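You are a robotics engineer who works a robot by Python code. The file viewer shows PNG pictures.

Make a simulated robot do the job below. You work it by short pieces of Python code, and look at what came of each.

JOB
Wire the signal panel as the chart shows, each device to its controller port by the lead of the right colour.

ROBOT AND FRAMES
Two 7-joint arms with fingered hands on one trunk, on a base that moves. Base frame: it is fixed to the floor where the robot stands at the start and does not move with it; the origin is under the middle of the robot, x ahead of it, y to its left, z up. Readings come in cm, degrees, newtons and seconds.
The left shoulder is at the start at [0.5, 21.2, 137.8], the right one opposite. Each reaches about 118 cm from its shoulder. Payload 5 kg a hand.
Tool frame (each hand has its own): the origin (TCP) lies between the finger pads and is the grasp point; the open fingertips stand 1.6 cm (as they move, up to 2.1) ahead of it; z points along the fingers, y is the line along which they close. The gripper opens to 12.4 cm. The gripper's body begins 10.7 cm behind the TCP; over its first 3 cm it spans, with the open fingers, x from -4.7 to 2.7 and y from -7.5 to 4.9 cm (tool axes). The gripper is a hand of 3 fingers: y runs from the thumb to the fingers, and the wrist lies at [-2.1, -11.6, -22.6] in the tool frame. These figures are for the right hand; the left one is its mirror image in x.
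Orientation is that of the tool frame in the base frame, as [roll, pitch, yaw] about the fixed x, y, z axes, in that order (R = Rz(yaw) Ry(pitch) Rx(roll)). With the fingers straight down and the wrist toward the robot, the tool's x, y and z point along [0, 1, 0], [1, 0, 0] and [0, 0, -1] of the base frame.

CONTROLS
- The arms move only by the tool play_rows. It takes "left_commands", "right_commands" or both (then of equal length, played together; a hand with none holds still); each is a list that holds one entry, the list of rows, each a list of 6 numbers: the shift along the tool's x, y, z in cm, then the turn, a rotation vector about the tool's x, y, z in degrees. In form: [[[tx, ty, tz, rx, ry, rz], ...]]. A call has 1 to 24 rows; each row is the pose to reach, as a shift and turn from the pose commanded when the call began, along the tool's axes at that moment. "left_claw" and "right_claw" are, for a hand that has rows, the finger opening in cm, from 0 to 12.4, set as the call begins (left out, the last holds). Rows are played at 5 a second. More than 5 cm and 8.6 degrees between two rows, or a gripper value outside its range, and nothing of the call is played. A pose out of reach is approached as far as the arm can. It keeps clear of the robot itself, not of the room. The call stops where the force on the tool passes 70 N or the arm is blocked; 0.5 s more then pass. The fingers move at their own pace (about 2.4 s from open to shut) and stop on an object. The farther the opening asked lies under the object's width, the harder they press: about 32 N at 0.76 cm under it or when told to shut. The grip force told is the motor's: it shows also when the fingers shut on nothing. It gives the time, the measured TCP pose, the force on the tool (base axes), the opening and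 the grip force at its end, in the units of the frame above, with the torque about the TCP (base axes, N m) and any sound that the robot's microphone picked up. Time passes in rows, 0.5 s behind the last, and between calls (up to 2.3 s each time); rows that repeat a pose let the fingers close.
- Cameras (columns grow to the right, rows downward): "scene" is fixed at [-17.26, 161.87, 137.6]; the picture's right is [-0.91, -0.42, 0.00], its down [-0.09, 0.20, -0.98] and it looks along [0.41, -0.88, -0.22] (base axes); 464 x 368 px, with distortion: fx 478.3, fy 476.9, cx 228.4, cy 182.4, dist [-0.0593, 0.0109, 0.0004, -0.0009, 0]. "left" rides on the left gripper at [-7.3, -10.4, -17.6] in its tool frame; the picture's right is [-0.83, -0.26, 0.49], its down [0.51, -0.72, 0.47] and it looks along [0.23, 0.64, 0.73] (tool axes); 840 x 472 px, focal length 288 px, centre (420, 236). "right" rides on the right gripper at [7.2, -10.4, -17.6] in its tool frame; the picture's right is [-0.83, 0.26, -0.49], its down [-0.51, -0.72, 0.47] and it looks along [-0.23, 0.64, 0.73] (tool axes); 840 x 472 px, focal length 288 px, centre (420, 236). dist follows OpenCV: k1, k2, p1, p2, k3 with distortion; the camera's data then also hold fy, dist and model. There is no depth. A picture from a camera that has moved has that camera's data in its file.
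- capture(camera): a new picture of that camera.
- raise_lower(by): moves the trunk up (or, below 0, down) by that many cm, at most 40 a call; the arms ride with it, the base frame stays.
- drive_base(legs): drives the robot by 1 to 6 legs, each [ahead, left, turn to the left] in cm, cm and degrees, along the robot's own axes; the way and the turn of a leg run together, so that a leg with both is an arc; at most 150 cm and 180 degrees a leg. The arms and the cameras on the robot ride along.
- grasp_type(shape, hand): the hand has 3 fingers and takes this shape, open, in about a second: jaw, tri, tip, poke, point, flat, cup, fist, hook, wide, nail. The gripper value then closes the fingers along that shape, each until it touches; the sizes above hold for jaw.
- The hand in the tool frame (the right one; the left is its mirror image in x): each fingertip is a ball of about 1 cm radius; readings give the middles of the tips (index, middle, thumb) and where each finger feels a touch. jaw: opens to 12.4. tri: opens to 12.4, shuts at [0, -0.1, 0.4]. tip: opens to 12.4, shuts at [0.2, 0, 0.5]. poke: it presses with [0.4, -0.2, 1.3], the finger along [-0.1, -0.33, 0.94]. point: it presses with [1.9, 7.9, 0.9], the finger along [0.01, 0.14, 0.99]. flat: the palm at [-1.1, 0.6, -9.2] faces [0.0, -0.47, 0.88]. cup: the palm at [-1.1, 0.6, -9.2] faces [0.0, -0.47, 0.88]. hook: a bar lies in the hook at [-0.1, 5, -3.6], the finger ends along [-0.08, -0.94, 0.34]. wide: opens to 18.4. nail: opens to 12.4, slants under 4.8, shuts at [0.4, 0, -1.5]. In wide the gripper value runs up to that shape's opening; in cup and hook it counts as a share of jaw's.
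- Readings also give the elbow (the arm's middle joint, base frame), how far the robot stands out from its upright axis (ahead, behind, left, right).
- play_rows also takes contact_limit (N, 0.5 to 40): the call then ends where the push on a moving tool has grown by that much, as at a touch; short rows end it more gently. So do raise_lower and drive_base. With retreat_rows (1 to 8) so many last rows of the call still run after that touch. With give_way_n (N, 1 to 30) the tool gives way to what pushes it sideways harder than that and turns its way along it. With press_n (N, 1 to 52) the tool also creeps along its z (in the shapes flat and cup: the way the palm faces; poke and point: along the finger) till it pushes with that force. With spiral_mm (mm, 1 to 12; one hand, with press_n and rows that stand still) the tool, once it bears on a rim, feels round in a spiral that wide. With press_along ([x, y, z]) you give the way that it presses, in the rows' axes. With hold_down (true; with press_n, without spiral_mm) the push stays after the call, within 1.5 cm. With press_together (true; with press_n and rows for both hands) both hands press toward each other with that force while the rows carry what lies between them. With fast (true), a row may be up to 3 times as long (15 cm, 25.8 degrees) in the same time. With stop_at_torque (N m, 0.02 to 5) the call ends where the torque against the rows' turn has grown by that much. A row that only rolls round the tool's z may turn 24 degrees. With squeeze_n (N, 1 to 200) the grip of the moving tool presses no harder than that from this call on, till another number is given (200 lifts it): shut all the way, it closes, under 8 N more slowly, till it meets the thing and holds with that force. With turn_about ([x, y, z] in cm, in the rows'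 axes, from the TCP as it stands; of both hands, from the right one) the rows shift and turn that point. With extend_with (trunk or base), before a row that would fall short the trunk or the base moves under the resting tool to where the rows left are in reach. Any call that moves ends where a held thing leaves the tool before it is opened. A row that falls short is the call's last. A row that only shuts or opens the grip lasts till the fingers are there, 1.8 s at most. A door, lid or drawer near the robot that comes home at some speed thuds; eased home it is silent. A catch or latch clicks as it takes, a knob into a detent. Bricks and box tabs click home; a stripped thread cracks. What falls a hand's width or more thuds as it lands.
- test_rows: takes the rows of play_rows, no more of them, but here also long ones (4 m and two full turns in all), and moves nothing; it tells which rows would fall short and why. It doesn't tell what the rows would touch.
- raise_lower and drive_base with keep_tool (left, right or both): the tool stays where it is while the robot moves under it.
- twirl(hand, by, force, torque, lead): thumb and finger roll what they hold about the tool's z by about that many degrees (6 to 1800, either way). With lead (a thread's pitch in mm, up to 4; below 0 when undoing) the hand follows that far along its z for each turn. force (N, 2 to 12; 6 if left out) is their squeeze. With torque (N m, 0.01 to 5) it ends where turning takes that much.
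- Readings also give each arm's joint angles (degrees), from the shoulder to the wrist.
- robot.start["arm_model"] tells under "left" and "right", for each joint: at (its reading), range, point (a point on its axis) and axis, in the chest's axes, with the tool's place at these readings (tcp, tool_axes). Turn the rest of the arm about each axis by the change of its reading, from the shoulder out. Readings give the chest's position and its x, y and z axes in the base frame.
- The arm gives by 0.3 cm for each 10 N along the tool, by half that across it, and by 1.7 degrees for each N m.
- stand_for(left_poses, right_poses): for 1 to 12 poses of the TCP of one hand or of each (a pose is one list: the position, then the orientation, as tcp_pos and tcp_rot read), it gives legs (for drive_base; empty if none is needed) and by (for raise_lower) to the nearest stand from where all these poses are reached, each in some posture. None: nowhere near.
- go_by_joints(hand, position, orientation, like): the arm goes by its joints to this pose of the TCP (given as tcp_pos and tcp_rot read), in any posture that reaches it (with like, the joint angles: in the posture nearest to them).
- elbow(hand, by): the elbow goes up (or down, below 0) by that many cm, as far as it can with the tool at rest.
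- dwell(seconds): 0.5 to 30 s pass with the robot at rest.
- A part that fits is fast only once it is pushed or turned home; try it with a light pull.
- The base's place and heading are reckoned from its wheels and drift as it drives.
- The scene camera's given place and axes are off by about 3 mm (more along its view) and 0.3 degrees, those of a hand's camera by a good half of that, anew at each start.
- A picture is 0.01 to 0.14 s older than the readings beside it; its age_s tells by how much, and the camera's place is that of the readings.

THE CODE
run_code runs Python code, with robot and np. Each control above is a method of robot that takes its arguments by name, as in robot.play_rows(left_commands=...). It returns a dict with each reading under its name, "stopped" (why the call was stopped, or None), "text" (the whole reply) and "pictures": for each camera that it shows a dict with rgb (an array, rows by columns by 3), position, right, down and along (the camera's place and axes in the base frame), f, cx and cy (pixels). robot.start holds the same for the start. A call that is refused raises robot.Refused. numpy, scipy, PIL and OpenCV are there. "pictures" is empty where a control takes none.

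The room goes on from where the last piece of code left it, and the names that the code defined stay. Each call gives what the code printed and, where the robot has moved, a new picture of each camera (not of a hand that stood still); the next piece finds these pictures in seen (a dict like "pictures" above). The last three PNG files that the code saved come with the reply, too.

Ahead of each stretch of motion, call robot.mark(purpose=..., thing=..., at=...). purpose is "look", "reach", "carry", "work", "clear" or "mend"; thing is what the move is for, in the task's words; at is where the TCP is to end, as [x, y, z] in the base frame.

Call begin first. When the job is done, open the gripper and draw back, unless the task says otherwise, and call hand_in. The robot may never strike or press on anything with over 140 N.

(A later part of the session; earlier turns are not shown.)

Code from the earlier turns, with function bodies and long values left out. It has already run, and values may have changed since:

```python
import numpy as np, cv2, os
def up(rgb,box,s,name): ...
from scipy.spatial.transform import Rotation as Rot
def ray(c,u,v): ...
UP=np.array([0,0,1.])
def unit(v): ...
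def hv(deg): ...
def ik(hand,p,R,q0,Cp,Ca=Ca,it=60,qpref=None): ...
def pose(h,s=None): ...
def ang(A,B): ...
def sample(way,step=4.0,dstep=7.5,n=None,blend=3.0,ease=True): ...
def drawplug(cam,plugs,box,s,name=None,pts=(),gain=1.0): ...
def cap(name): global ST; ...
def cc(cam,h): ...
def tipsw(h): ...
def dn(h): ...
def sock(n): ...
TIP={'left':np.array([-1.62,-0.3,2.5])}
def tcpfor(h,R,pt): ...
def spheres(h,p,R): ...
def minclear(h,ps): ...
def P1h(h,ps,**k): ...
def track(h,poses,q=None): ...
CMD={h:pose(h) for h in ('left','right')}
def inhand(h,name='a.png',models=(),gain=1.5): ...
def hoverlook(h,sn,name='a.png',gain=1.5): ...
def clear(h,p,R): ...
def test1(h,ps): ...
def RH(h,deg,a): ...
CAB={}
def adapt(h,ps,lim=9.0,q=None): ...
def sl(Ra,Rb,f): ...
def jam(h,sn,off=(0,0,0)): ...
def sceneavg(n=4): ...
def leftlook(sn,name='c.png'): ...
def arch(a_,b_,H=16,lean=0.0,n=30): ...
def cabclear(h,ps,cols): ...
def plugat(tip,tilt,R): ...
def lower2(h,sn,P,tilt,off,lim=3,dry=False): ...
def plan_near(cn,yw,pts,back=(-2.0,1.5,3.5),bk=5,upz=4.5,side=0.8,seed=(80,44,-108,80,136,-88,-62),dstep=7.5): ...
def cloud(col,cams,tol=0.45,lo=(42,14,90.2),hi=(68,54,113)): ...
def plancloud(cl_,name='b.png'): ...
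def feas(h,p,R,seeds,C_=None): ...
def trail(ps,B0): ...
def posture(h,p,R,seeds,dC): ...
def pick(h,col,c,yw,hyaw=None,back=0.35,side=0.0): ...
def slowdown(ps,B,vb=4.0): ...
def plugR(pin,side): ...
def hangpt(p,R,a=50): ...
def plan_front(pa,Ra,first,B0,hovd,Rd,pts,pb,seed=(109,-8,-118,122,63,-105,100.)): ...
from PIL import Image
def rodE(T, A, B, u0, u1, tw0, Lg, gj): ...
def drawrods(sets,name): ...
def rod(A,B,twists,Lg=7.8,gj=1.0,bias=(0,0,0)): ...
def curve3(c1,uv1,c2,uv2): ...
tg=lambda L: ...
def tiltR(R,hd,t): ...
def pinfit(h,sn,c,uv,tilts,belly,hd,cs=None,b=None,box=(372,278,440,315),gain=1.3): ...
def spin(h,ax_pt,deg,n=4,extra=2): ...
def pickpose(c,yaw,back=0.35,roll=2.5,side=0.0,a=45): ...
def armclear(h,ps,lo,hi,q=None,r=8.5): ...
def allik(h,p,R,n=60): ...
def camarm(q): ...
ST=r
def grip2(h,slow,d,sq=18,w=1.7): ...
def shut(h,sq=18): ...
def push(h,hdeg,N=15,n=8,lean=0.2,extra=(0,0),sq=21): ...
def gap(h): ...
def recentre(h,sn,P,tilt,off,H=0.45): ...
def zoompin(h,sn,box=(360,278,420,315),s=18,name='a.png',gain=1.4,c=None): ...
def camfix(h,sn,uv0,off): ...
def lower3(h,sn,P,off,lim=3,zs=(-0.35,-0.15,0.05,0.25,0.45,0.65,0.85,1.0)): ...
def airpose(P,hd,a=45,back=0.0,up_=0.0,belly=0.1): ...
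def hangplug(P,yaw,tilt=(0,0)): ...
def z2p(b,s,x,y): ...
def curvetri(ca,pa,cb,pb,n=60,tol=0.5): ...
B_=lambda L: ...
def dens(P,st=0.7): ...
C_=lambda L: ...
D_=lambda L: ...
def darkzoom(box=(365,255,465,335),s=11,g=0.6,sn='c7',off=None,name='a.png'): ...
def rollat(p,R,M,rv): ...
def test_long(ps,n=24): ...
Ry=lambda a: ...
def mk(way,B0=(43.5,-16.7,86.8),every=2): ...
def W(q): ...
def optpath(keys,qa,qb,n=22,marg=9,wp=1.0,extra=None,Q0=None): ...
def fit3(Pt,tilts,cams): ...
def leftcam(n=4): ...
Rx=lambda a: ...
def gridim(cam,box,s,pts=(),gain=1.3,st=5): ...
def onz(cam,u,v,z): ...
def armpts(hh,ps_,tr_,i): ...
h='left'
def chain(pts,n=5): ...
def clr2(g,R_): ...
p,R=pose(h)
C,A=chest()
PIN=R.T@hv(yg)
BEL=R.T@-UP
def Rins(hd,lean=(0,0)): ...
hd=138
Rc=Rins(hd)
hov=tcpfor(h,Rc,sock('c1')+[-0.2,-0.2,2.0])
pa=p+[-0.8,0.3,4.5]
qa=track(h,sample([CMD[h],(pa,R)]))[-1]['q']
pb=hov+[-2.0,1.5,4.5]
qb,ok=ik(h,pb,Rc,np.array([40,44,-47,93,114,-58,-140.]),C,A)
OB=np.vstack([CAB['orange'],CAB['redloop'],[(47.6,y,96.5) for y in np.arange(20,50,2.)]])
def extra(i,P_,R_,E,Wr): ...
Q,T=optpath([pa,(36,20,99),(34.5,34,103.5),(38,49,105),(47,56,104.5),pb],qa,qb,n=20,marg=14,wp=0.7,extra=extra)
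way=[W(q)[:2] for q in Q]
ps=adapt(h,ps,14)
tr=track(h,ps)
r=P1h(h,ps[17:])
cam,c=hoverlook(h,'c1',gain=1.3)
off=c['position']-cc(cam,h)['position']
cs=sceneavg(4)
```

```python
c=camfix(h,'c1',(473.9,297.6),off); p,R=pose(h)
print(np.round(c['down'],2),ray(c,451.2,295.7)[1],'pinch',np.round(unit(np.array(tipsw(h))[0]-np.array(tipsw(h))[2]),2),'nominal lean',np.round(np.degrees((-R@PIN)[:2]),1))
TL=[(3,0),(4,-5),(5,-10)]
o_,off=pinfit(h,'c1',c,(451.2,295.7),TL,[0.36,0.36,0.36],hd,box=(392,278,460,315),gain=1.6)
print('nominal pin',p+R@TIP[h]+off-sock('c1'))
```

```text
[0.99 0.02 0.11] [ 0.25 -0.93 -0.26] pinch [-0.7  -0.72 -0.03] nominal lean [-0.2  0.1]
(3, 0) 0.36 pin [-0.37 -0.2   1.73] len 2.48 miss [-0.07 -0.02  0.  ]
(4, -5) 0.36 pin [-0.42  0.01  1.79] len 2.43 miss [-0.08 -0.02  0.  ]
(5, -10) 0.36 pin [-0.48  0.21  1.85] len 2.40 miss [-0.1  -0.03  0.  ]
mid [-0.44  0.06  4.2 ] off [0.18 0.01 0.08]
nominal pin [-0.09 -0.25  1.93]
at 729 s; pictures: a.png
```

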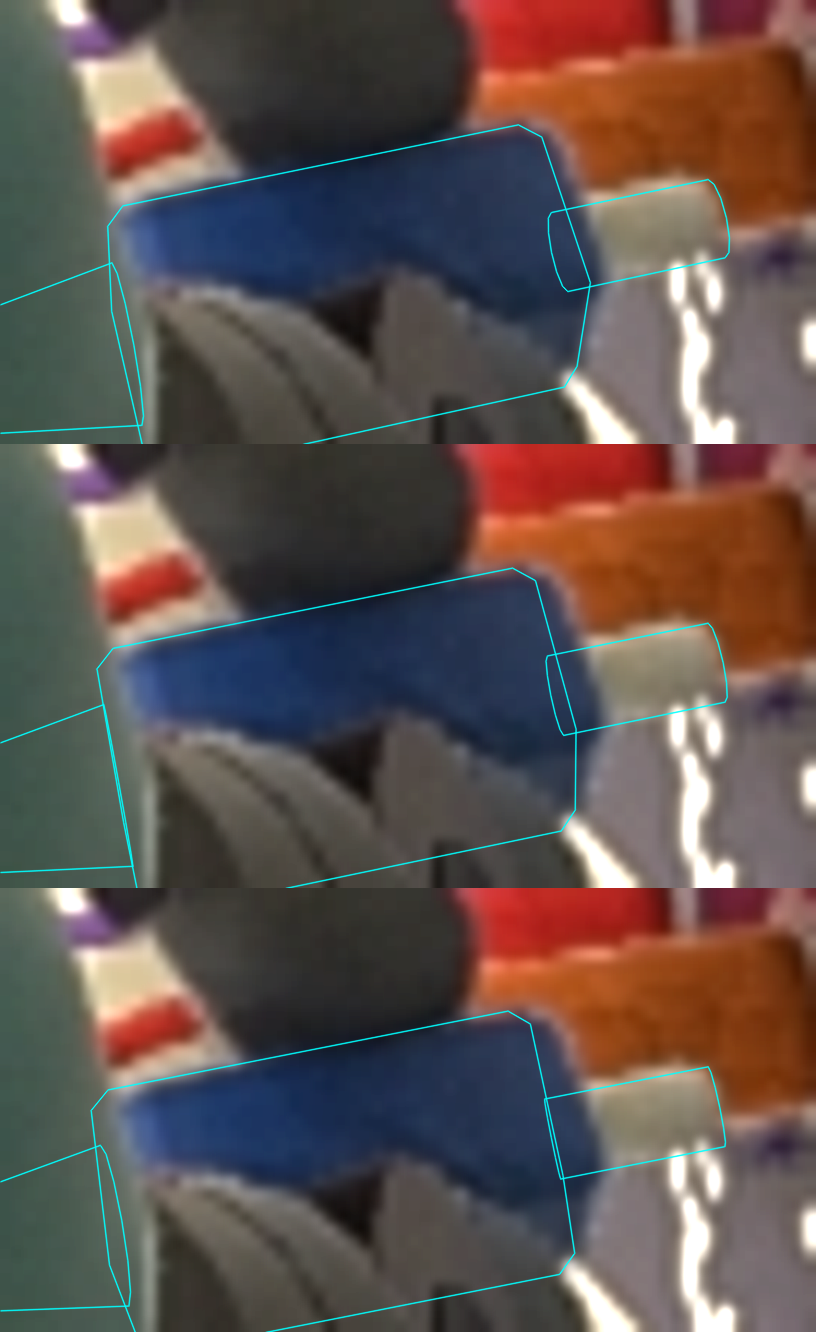

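```python
robot.mark(purpose='work',thing='blue lead plug into controller port 1',at=[float(x) for x in p+np.array([0.35,0.3,-2.8])])
P=np.array([-0.35,-0.28,1.7]); TIP[h]=R.T@(sock('c1')+P-off-p); CMD[h]=(p,R)
ps=[(p-P*f+np.array([0,0,0.35])*f,R) for f in (0.4,0.8,1.0)]
r=P1h(h,ps); print(gap(h),r[h+'_fingertips'])
c0=cc(cap(h)[0],h); c=dict(c0); c['position']=c0['position']+off
zoompin(h,'c1',box=(412,274,482,314),s=15,gain=1.7,c=c); print(pose(h)[0]+pose(h)[1]@TIP[h]+off-sock('c1'))
```

```text
left err [-0.05  0.06  0.19] 0.0
t 730.4 stopped: None
left p [59.66, 50.8, 93.31] rot [174.0, -55.6, -41.1] F [0.2, 0.8, -0.7] w 1.0 g 8.1 q [49.2, 49.2, -61.3, 93.7, 125.0, -51.1, -144.5] elb [20.61, 96.74, 114.52]
  | left_touch: [[-0.34, 0.63, 0.5], -, [0.03, -0.82, 0.3]]
  | left joints allow a turn about the tool's z of: [210.0, -170.0]
  | stops so far: 1
0.8616603572052366 [[-0.24, 1.3, 0.48], [1.38, -0.27, -7.25], [-0.09, -1.55, 0.27]]
[-0.05  0.06  0.54]
at 730 s; pictures: scene, left, a.png
```

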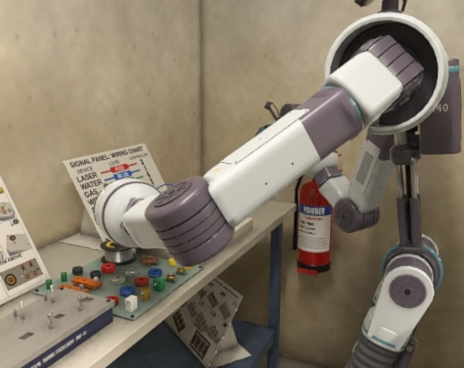

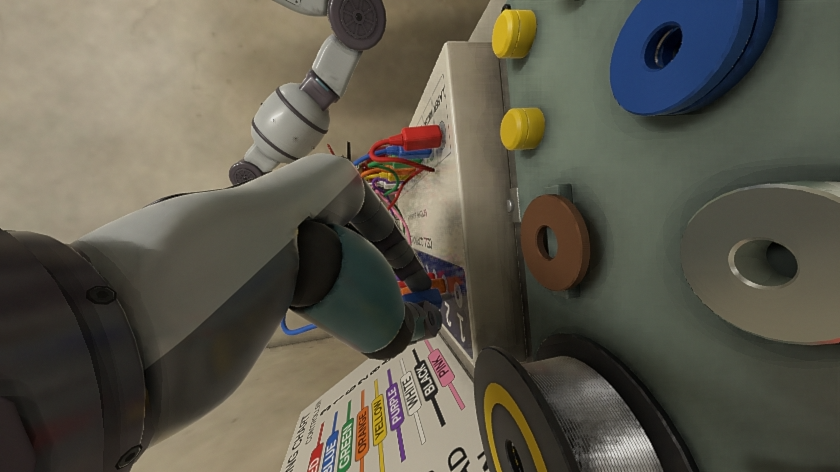

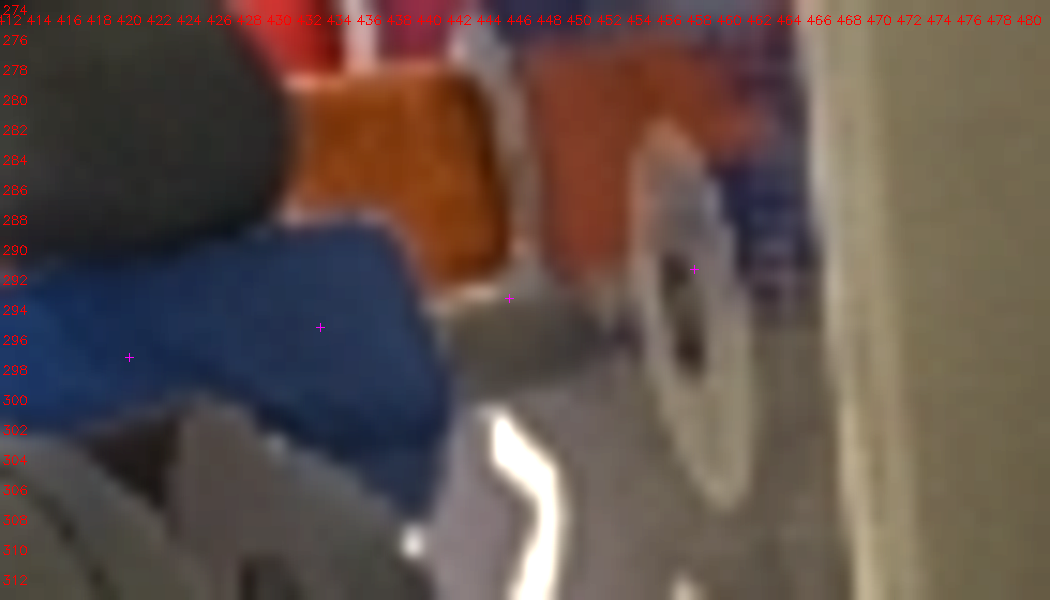

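```python
c=camfix(h,'c1',(456.9,294.3),off); off=c['position']-cc(cap(h)[0],h)['position']; print(off)
p,R=pose(h); R=CMD[h][1]; CMD[h]=(p,R)
o,d=ray(c,451.3,295.5); t_=np.array(tipsw(h)); m=(t_[0]+t_[2])/2+off; ax=unit(np.array([0.044,0.044,1])); x=np.linalg.lstsq(np.column_stack([d,ax]),m-0.36*hv(hd)-o,rcond=None)[0]; Pt=o+d*x[0]; print('pin',Pt-sock('c1'),x[1])
TIP[h]=R.T@(Pt-off-p)
pt=p-np.r_[np.clip((Pt-sock('c1'))[:2],-0.15,0.15),0]
r=P1h(h,[(pt-[0,0,0.2],R),(pt-[0,0,0.4],R)]+[(pt-[0,0,0.5],R)]*4,press_n=5,press_along=dn(h)); print(pose(h)[0]+pose(h)[1]@TIP[h]+off-sock('c1'),gap(h))
c0=cc(cap(h)[0],h); c=dict(c0); c['position']=c0['position']+off
zoompin(h,'c1',box=(402,274,472,314),s=15,gain=1.7,c=c); jam(h,'c1',off)
```

```text
[-0.03  0.02 -0.01]
pin [-0.01  0.11  0.49] 2.4547116936424693
left err [-0.09  0.04 -0.46] 0.14
t 732.1 stopped: None
left p [59.58, 50.73, 92.35] rot [174.0, -55.7, -41.2] F [-1.4, -2.2, 3.7] w 1.04 g 17.7 q [48.4, 48.6, -61.1, 93.0, 124.9, -51.2, -145.4] elb [20.76, 96.79, 113.96]
  | left_mean force: [-0.71, -0.66, 3.73]
  | left_touch: [[-0.46, 0.69, 0.54], -, [-0.21, -0.7, 0.22]]
  | right_mean force: [0.03, 0.12, 0.32]
  | left joints allow a turn about the tool's z of: [210.0, -170.0]
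  | stops so far: 1
[-0.08  0.04 -0.47] 0.8850303291300077
F [-1.4 -2.2  3.7] T [-5.  2.  0.] top pressed toward (N cm): [-0.9  2.2]
at 732 s; pictures: scene, left, a.png
```

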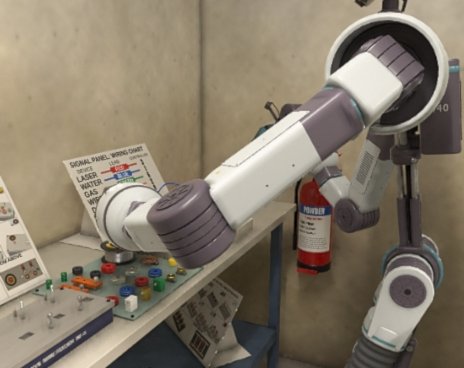

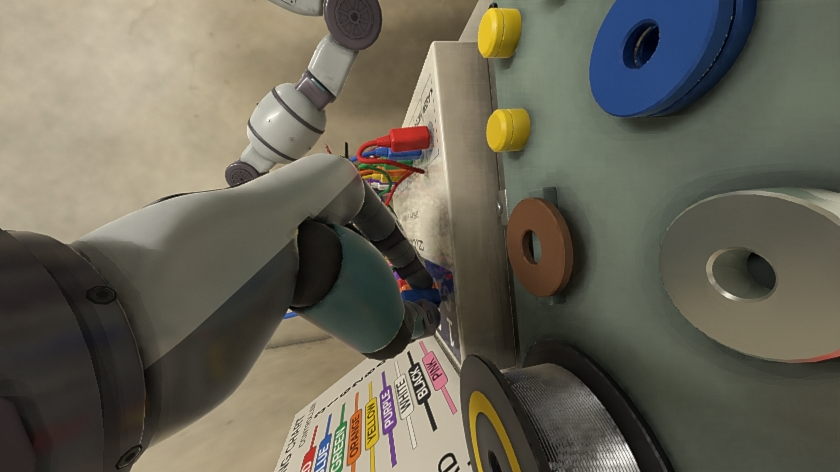

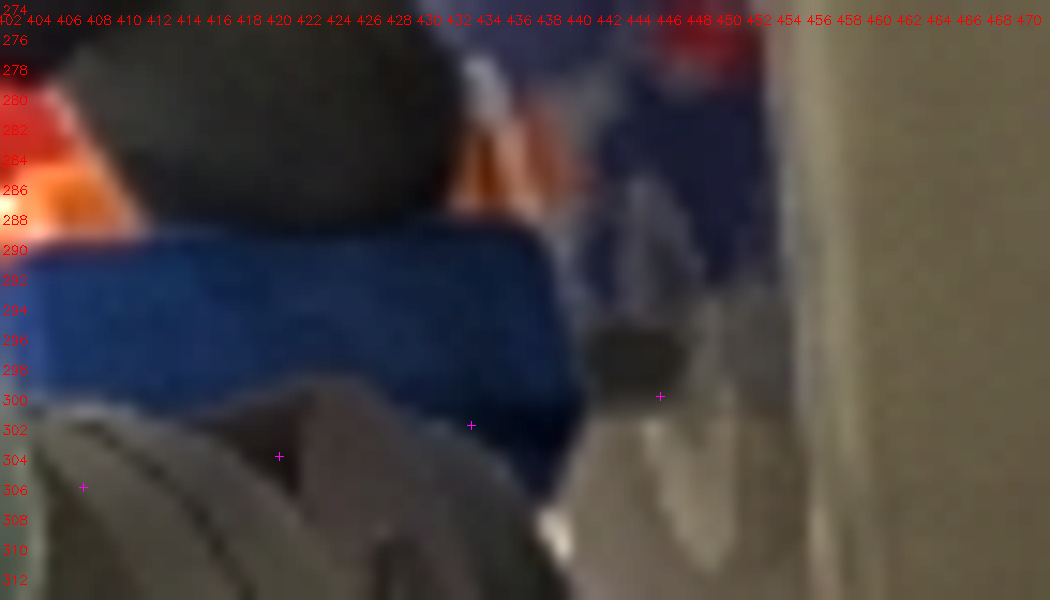

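```python
print(ST['left_fingertips'])
p,R=pose(h); F=np.array(ST[h+'_wrist_force']); CMD[h]=(p-0.02*F,R); p=CMD[h][0]
u=np.array([0.72,0.69,0]); axr=np.cross(UP,u); S0=sock('c1')-off+[0,0,-0.15]
ps=[]
for f in (0.35,0.7,1,1,1):
    Rr=Rot.from_rotvec(np.radians(7.5*f)*axr).as_matrix(); ps.append((S0+Rr@(p-S0)-0.05*f*u,Rr@R))
print(test1(h,ps),minclear(h,ps))
r=P1h(h,ps,press_n=6,press_along=dn(h)); print(pose(h)[0]+pose(h)[1]@TIP[h]+off-sock('c1'),gap(h),r[h+'_fingertips'])
c0=cc(cap(h)[0],h); c=dict(c0); c['position']=c0['position']+off
zoompin(h,'c1',box=(396,274,466,314),s=15,gain=2.0,c=c); jam(h,'c1',off)
```

```text
[[-0.42, 1.42, 0.49], [1.31, -0.16, -7.12], [0.01, -1.42, 0.22]]
every row is in reach {'chart': (11.2, 0, 2), 'wall': (29.7, 22, 2), 'panel': (0.3, 0, 2), 'table': (4.3, 0, 2)}
left err [ 0.04 -0.18 -0.  ] 0.4
t 733.5 stopped: None
left p [59.84, 50.78, 92.27] rot [160.9, -54.5, -30.8] F [-0.9, -1.2, 6.4] w 1.03 g 18.5 q [46.8, 46.8, -58.5, 88.5, 131.2, -56.1, -146.9] elb [20.66, 95.43, 112.74]
  | left_mean force: [-0.97, -1.05, 5.69]
  | left_touch: [[-0.34, 0.79, 0.48], -, [-0.1, -0.6, 0.32]]
  | right_mean force: [-0.41, 0.19, 0.44]
  | left joints allow a turn about the tool's z of: [220.0, -160.0]
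  | stops so far: 1
[-0.09 -0.18 -0.54] 0.8850303291300077 [[-0.42, 1.42, 0.49], [1.31, -0.16, -7.12], [0.01, -1.42, 0.22]]
F [-0.9 -1.2  6.4] T [-3.  3.  0.] top pressed toward (N cm): [-3.3  3. ]
at 734 s; pictures: scene, left, a.png
```

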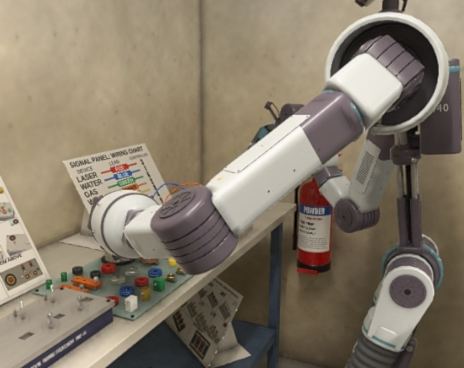

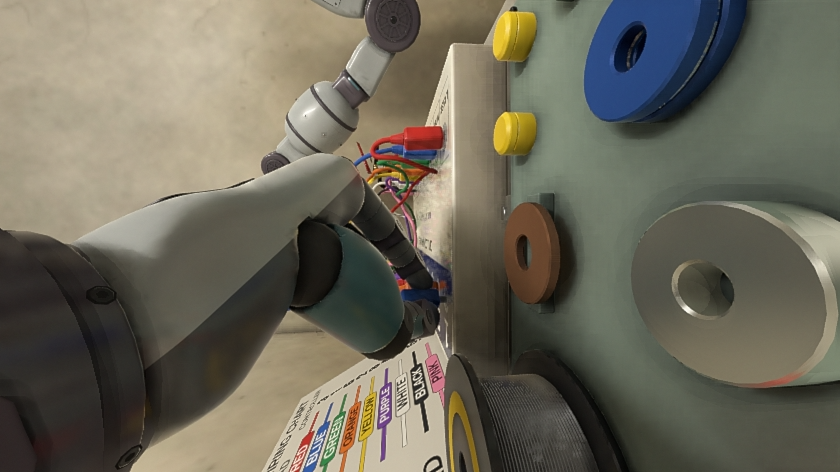

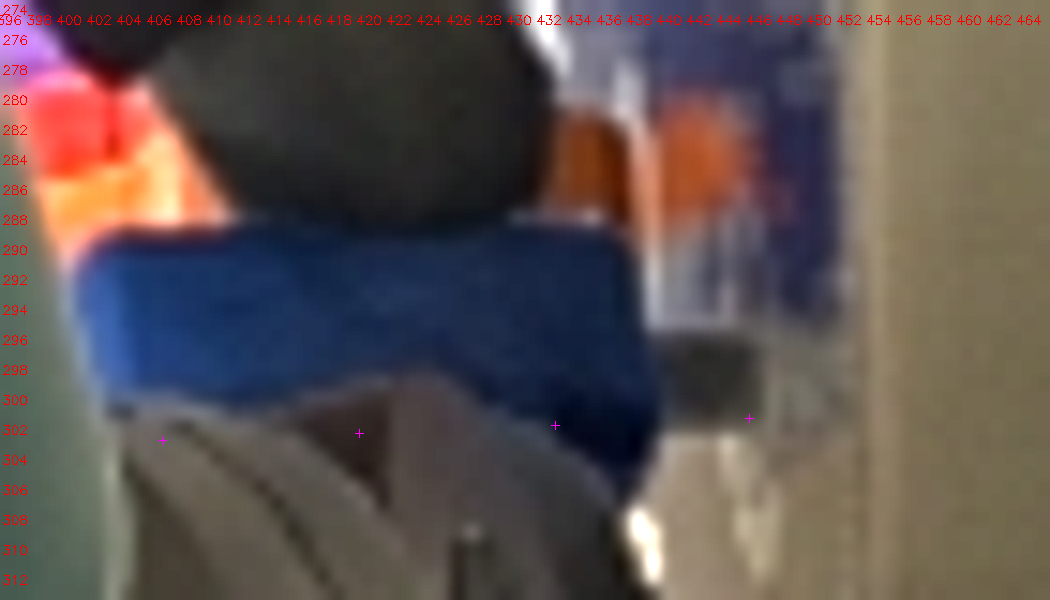

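```python
p,R=pose(h); F=np.array(ST[h+'_wrist_force']); CMD[h]=(p-0.02*F,R); p=CMD[h][0]
ps=[]
for f in [0.4,0.8]+[1]*8:
    Rr=Rot.from_rotvec(np.radians(2.0*f)*axr).as_matrix(); ps.append((S0+Rr@(p-S0)+0.04*f*u,Rr@R))
r=P1h(h,ps,press_n=19,press_along=dn(h),squeeze_n=22); print('SNAP' if 'snap' in r['text'] else 'no snap')
print(pose(h)[0]+pose(h)[1]@TIP[h]+off-sock('c1'),gap(h),r[h+'_fingertips'])
c0=cc(cap(h)[0],h); c=dict(c0); c['position']=c0['position']+off
zoompin(h,'c1',box=(390,274,460,314),s=15,gain=2.0,c=c); jam(h,'c1',off)
```

```text
left err [-0.23 -0.14 -0.53] 0.25
t 735.9 stopped: None
left p [59.71, 50.75, 91.61] rot [157.4, -53.8, -27.8] F [-4.8, -0.8, 16.4] w 0.98 g 21.9 q [45.9, 45.9, -57.6, 86.6, 132.9, -57.6, -147.5] elb [20.66, 95.37, 111.97]
  | left_mean force: [-3.65, -0.43, 16.35]
  | left_touch: [[-0.01, 0.79, 0.52], -, [0.29, -0.44, 0.21]]
  | right_mean force: [0.12, 0.05, -0.01]
  | left joints allow a turn about the tool's z of: [230.0, -160.0]
  | stops so far: 1
no snap
[-0.3  -0.28 -1.19] 0.6564826368715453 [[-0.26, 1.38, 0.49], [1.31, -0.16, -7.12], [0.42, -1.15, 0.05]]
F [-4.8 -0.8 16.4] T [-14.   6.  -1.] top pressed toward (N cm): [-6.  -5.3]
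at 736 s; pictures: scene, left, a.png
```

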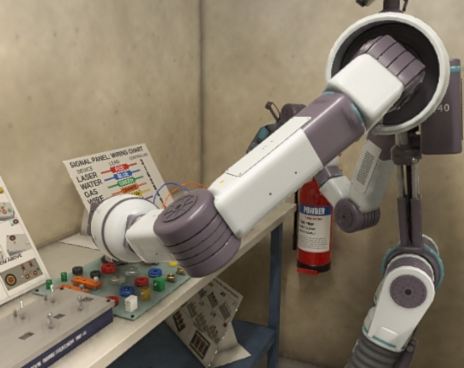

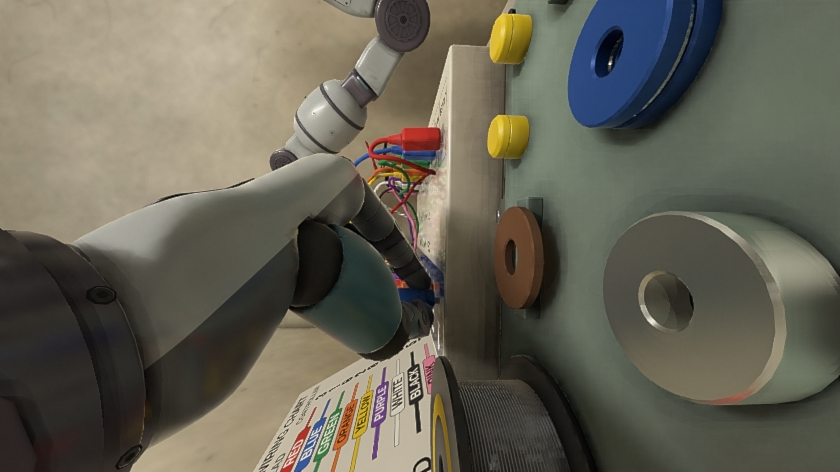

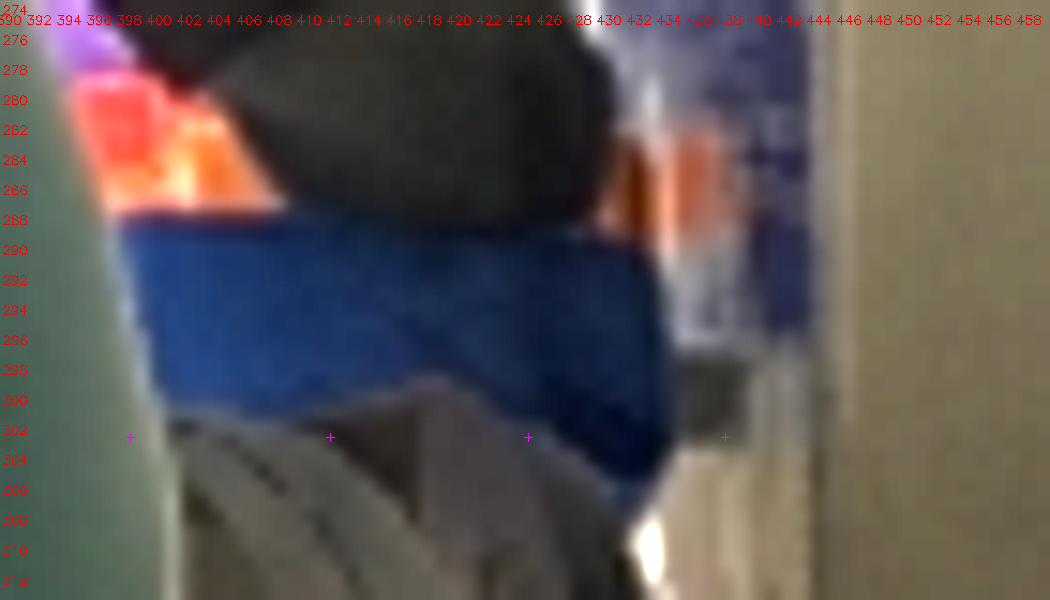

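```python
p,R=pose(h); CMD[h]=(p,R)
ps=[]
for f in [0.4,0.8]+[1]*6:
    Rr=Rot.from_rotvec(np.radians(1.5*f)*axr).as_matrix(); ps.append((S0+Rr@(p-S0)+0.12*f*u,Rr@R))
r=P1h(h,ps,press_n=22,press_along=dn(h),squeeze_n=25); print('SNAP' if 'snap' in r['text'] else 'no snap')
print(pose(h)[0]+pose(h)[1]@TIP[h]+off-sock('c1'),gap(h),r[h+'_fingertips'],np.array(tipsw(h))[[0,2]])
c0=cc(cap(h)[0],h); c=dict(c0); c['position']=c0['position']+off
zoompin(h,'c1',box=(386,274,456,314),s=15,gain=2.0,c=c); jam(h,'c1',off)
```

```text
left err [-0.18 -0.   -0.3 ] 0.23
t 737.9 stopped: None
left p [59.65, 50.86, 91.31] rot [154.7, -53.4, -25.7] F [-6.4, 0.4, 20.0] w 0.9 g 25.8 q [45.3, 45.2, -57.0, 85.2, 134.0, -58.8, -148.1] elb [20.53, 94.57, 111.35]
  | left_mean force: [-6.69, -1.08, 20.58]
  | left_touch: [[-0.21, 0.96, 0.45], -, [0.47, -0.31, 0.15]]
  | right_mean force: [-0.16, -0.03, 0.04]
  | left joints allow a turn about the tool's z of: [240.0, -160.0]
  | stops so far: 1
no snap
[-0.41 -0.23 -1.48] 0.9250128204847243 [[-0.35, 1.56, 0.63], [1.31, -0.16, -7.12], [0.87, -1.01, -0.05]] [[58.66 49.47 91.09]
 [60.8  51.34 91.78]]
F [-6.4  0.4 20. ] T [-16.  12.  -7.] top pressed toward (N cm): [-14.1  -5.6]
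at 738 s; pictures: scene, left, a.png
```

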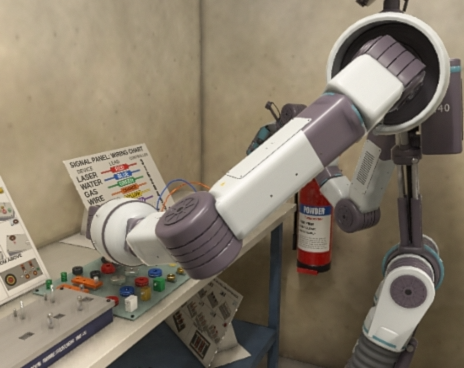

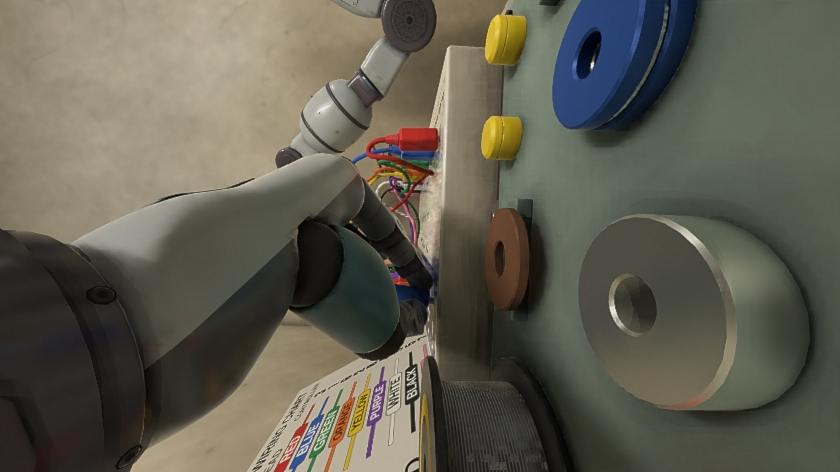

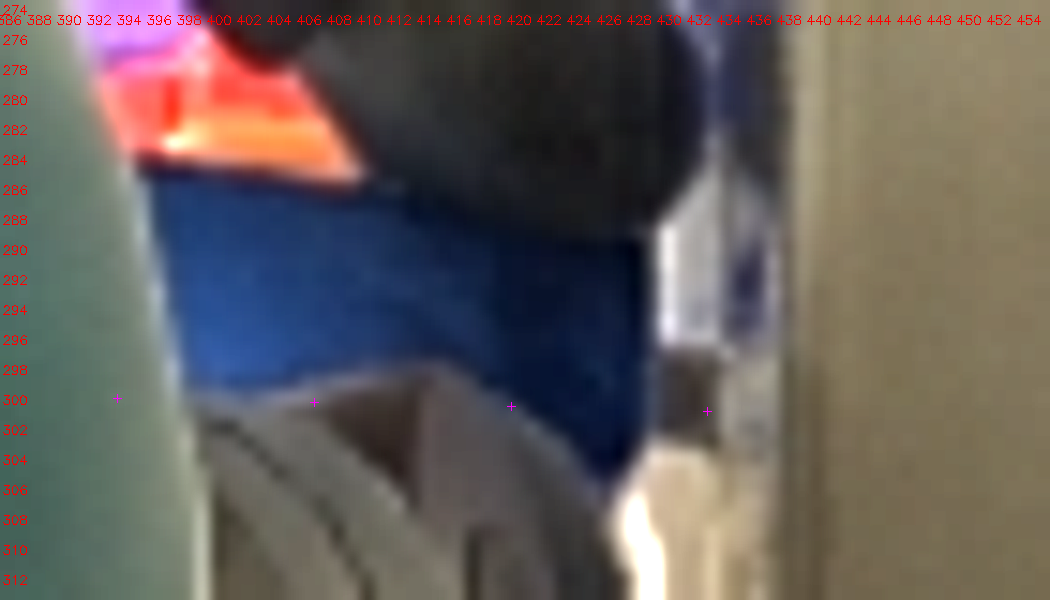

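```python
p,R=pose(h); F=np.array(ST[h+'_wrist_force'])
Rn=Rot.from_rotvec(np.radians(7.0)*axr).as_matrix()@RH(h,138,47)
mid=np.array([-0.12,-0.1,0.38]); off_=np.array([0.08,0.0,0.04])
Mt=sock('c1')-off_+np.array([0,0,2.3])+0.15*hv(138); pn=Mt-Rn@mid
print(p,pn,ang(R,Rn),clear(h,pn,Rn),np.round(Rn@np.array([-0.24,1.3,0.48])-Rn@np.array([0,-1.5,0.27]),2))
robot.mark(purpose='mend',thing='blue plug half in port 1, grip it higher',at=[float(x) for x in pn])
CMD[h]=(p-0.03*F,R)
ps=[(p+[0,0,0.05],R),(p+[0.05,0,0.2],R)]+[(p*(1-f)+pn*f,sl(R,Rn,f)) for f in (0.4,0.75,1.0)]
print(test1(h,ps))
r=P1h(h,ps,lc=1.9); print(np.array(tipsw(h))[[0,2]]+off_-sock('c1'))
c0=cc(cap(h)[0],h); c=dict(c0); c['position']=c0['position']+off_
im=drawplug(c,[plugat(sock('c1')+[0,0,-0.62],(0,0),Rn)],(392,270,462,320),15,'a.png',gain=1.9,pts=[sock('c1')])
```

```text
[59.65 50.86 91.31] [59.86 50.49 92.63] 15.606493217704374 {'chart': (11.5, 0), 'wall': (28.7, 22), 'panel': (0.8, 0), 'table': (4.7, 0)} [-1.91 -2.07  0.02]
every row is in reach
left err [ 0.11  0.17 -0.36] 0.68
t 739.5 stopped: None
left p [59.97, 50.66, 92.27] rot [171.4, -41.9, -35.9] F [0.2, 0.4, -0.8] w 2.03 g 0.0 q [55.6, 47.5, -67.1, 91.8, 119.8, -53.7, -126.7] elb [23.67, 96.06, 116.74]
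  | left joints allow a turn about the tool's z of: [190.0, -140.0]
  | stops so far: 1
[[-1.5  -1.27  2.02]
 [ 1.29  1.51  2.07]]
at 740 s; pictures: scene, left, a.png
```

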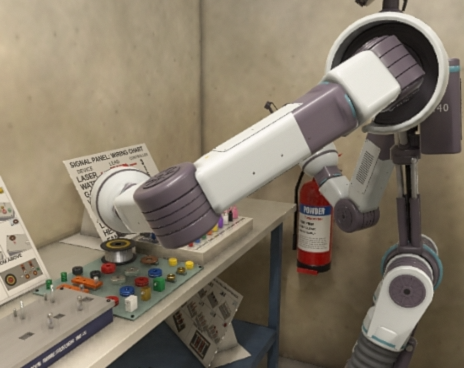

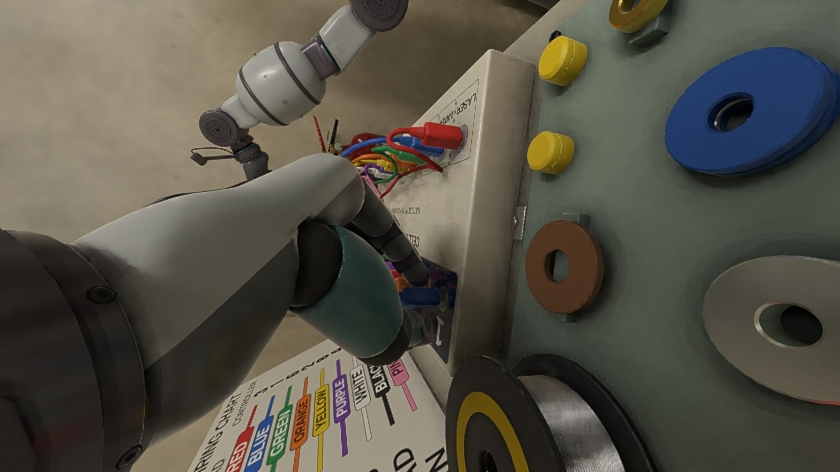

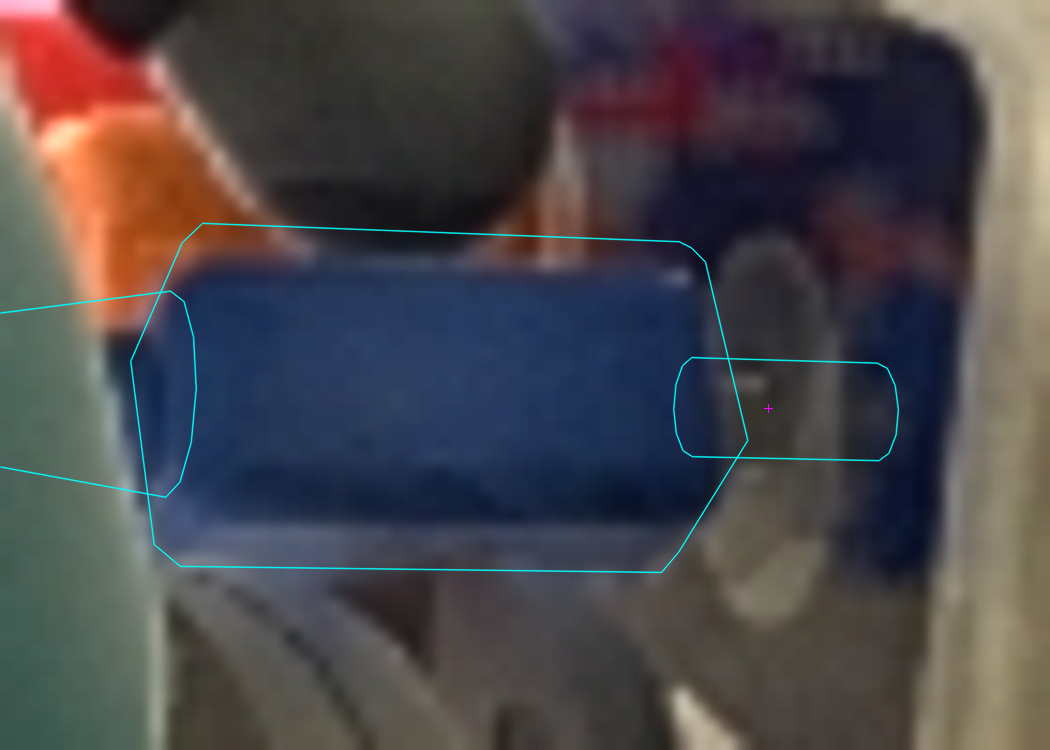

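```python
hd=121; u=hv(hd-90); axr=np.cross(UP,u)
p,R=pose(h); CMD[h]=(p,R)
Rn=Rot.from_rotvec(np.radians(9.0)*axr).as_matrix()@RH(h,hd,47); off_=np.array([0.0,0.0,0.04])
Mt=sock('c1')-off_+np.array([0,0,2.35])+0.12*hv(hd); pn=Mt-Rn@mid
ps=[(p*(1-f)+pn*f,sl(R,Rn,f)) for f in (0.35,0.7,1.0,1.0)]
print(test1(h,ps),minclear(h,ps),np.round(spheres(h,pn,Rn)[0][[2,3,4,23]],1))
r=P1h(h,ps); print(np.array(tipsw(h))[[0,2]]+off_-sock('c1'))
c0=cc(cap(h)[0],h); c=dict(c0); c['position']=c0['position']+off_
im=drawplug(c,[plugat(sock('c1')+[0,0,-0.62],(0,0),Rn)],(392,270,462,320),15,'a.png',gain=1.9,pts=[sock('c1')])
```

```text
every row is in reach {'chart': (11.0, 0, 2), 'wall': (22.4, 22, 2), 'panel': (0.6, 0, 0), 'table': (4.5, 0, 0)} [[62.4 54.7 94.6]
 [62.2 55.9 95.7]
 [61.5 58.2 98.1]
 [61.2 72.2 99.2]]
left err [ 0.06 -0.01 -0.01] 0.39
t 741.5 stopped: None
left p [60.08, 50.54, 92.67] rot [167.3, -42.5, -50.4] F [0.0, -0.1, -0.8] w 1.93 g 0.0 q [58.1, 41.0, -65.7, 79.5, 125.4, -74.5, -140.1] elb [27.45, 91.75, 115.58]
  | left joints allow a turn about the tool's z of: [60.0, -150.0]
  | stops so far: 1
[[-1.76 -0.99  2.49]
 [ 1.59  0.94  2.18]]
at 741 s; pictures: scene, left, a.png
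```

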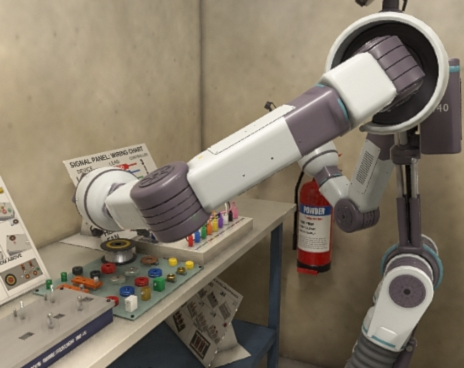

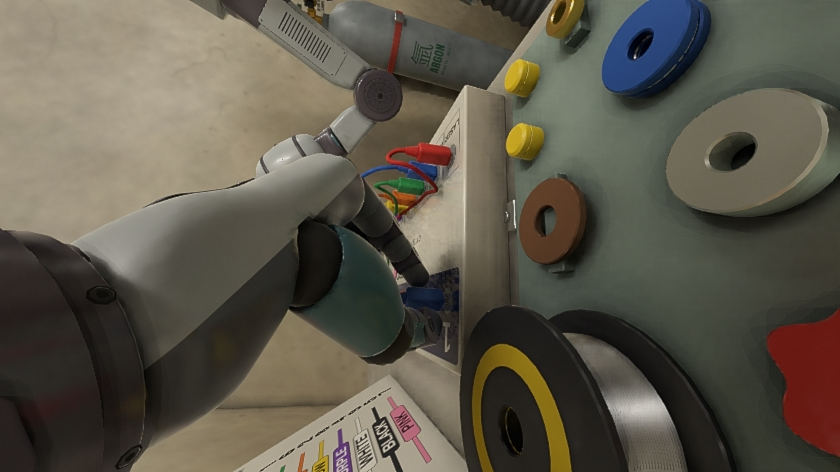

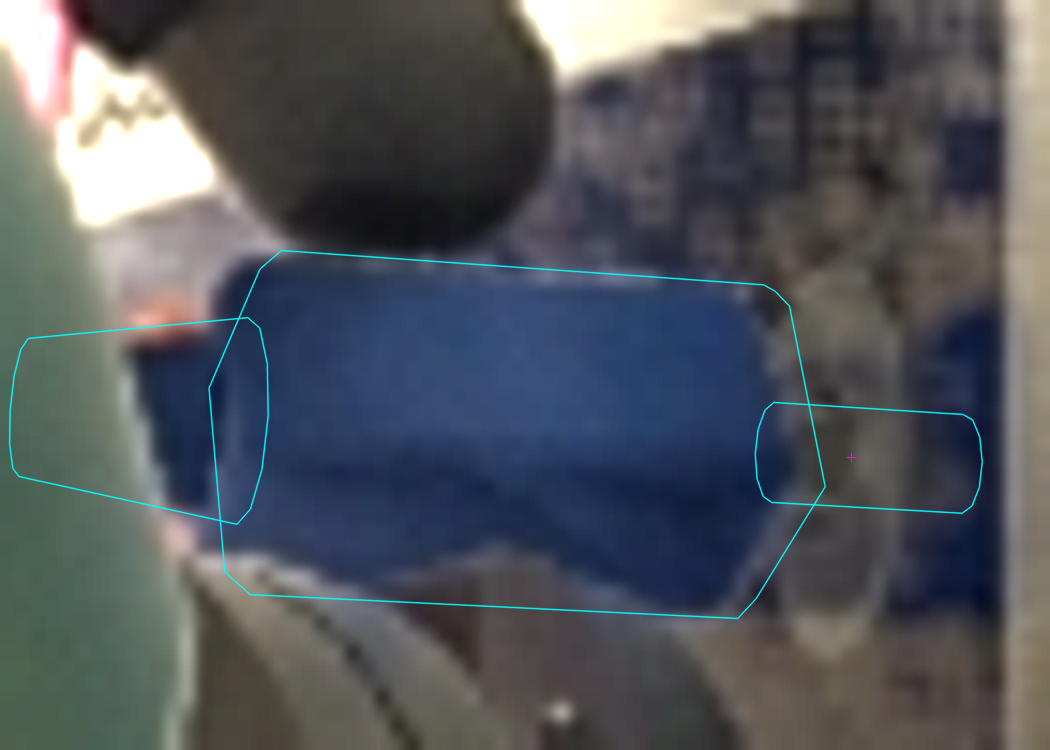

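```python
p,R=CMD[h]; p=p+[0,0.03,0.05]
r=P1h(h,[(p,R)]*4,lc=0,squeeze_n=24); print(np.array(tipsw(h))[[0,2]]+off_-sock('c1'),gap(h),r[h+'_fingertips']); jam(h,'c1',off_)
c0=cc(cap(h)[0],h); c=dict(c0); c['position']=c0['position']+off_
im=drawplug(c,[plugat(sock('c1')+[0,0,-0.55],(0,0),Rn)],(392,270,462,320),15,'a.png',gain=1.9,pts=[sock('c1')])
```

```text
left err [-0.   -0.01 -0.11] 0.47
t 743.4 stopped: None
left p [60.02, 50.57, 92.62] rot [167.2, -42.3, -50.5] F [-3.1, -2.9, 1.3] w 0.7 g 24.1 q [58.1, 41.1, -65.6, 79.6, 125.5, -74.6, -140.1] elb [27.39, 91.95, 115.67]
  | left_mean force: [-2.28, -1.77, 0.42]
  | left_touch: [[-0.45, 0.8, 0.48], -, [-0.17, -0.59, 0.4]]
  | right_mean force: [0.13, -0.17, -0.23]
  | left joints allow a turn about the tool's z of: [60.0, -150.0]
  | stops so far: 1
[[-1.54 -0.49  1.94]
 [ 0.95  0.74  2.3 ]] 0.7976061195243336 [[-0.7, 1.4, 0.66], [1.3, -0.36, -6.99], [0.01, -1.27, 0.22]]
F [-3.1 -2.9  1.3] T [-7.  7.  2.] top pressed toward (N cm): [1.6 1.6]
at 743 s; pictures: scene, left, a.png
```

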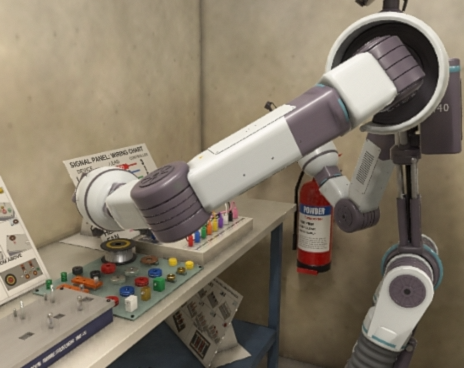

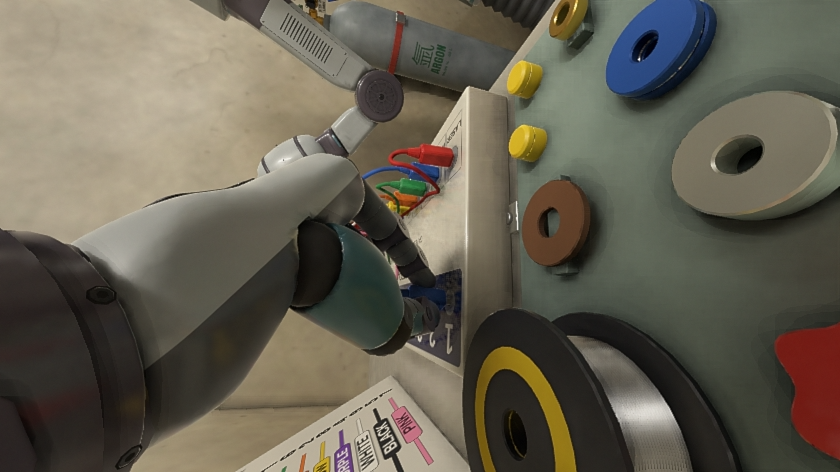

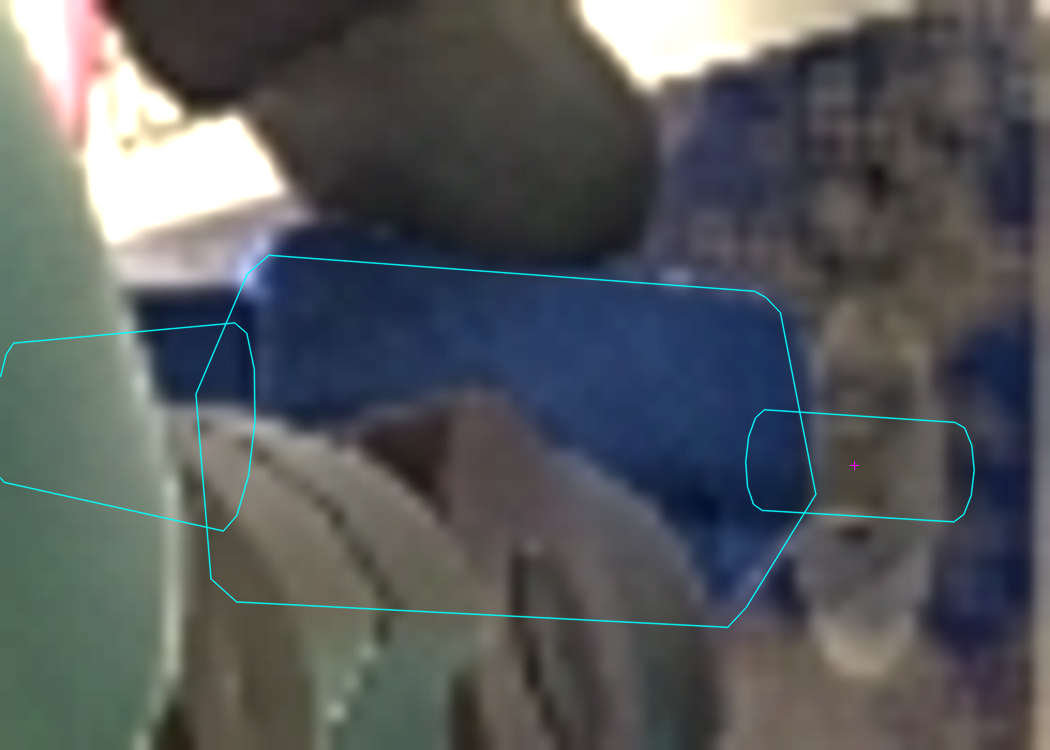

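```python
robot.mark(purpose='work',thing='blue lead plug into controller port 1',at=[60.3,50.7,91.7])
def rockL(shift,roll,N,n=6,sq=24,fs=(0.35,0.7)):
    p,R=pose(h); F=np.array(ST[h+'_wrist_force']); p=p-0.015*F*[1,1,0]; CMD[h]=(pose(h)[0],R)
    t=np.array(ST[h+'_fingertips']); m=(t[0]+t[2])/2; M=p+R@m; ps=[]
    for f in list(fs)+[1]*(n-len(fs)):
        R2=Rot.from_rotvec(np.radians(roll*f)*axr).as_matrix()@R; ps.append((M+np.r_[shift,0]*f-R2@m,R2))
    r=P1h(h,ps,press_n=N,press_along=[float(x) for x in R.T@-UP],squeeze_n=sq); print('SNAP' if 'snap' in r['text'] else 'no snap',r[h+'_fingertips'])
    print(np.array(tipsw(h))[[0,2]]+off_-sock('c1')); jam(h,'c1',off_)
    c0=cc(cap(h)[0],h); c=dict(c0); c['position']=c0['position']+off_
    drawplug(c,[plugat(sock('c1')+[0,0,-0.6],(0,0),Rn)],(388,270,458,320),15,'a.png',gain=1.9,pts=[sock('c1')]); return r
r=rockL(0.27*u[:2],4.0,13)
```

```text
left err [-0.16 -0.07 -0.09] 0.34
t 744.8 stopped: None
left p [60.17, 50.7, 92.52] rot [162.1, -41.6, -47.4] F [-4.3, -3.0, 13.2] w 0.7 g 24.0 q [57.9, 39.5, -64.9, 75.7, 128.1, -77.9, -140.6] elb [27.98, 90.68, 115.24]
  | left_mean force: [-4.68, -2.55, 12.54]
  | left_touch: [[-0.44, 0.79, 0.54], -, [-0.18, -0.46, 0.4]]
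  | right_mean force: [-0.15, -0.01, -0.01]
  | left joints allow a turn about the tool's z of: [60.0, -150.0]
  | stops so far: 1
no snap [[-0.7, 1.4, 0.66], [1.26, -0.27, -6.99], [0.01, -1.27, 0.22]]
[[-1.43 -0.37  1.95]
 [ 1.08  0.85  2.12]]
F [-4.3 -3.  13.2] T [-7. 14. -3.] top pressed toward (N cm): [-2.6  6.3]
at 745 s; pictures: scene, left, a.png
```

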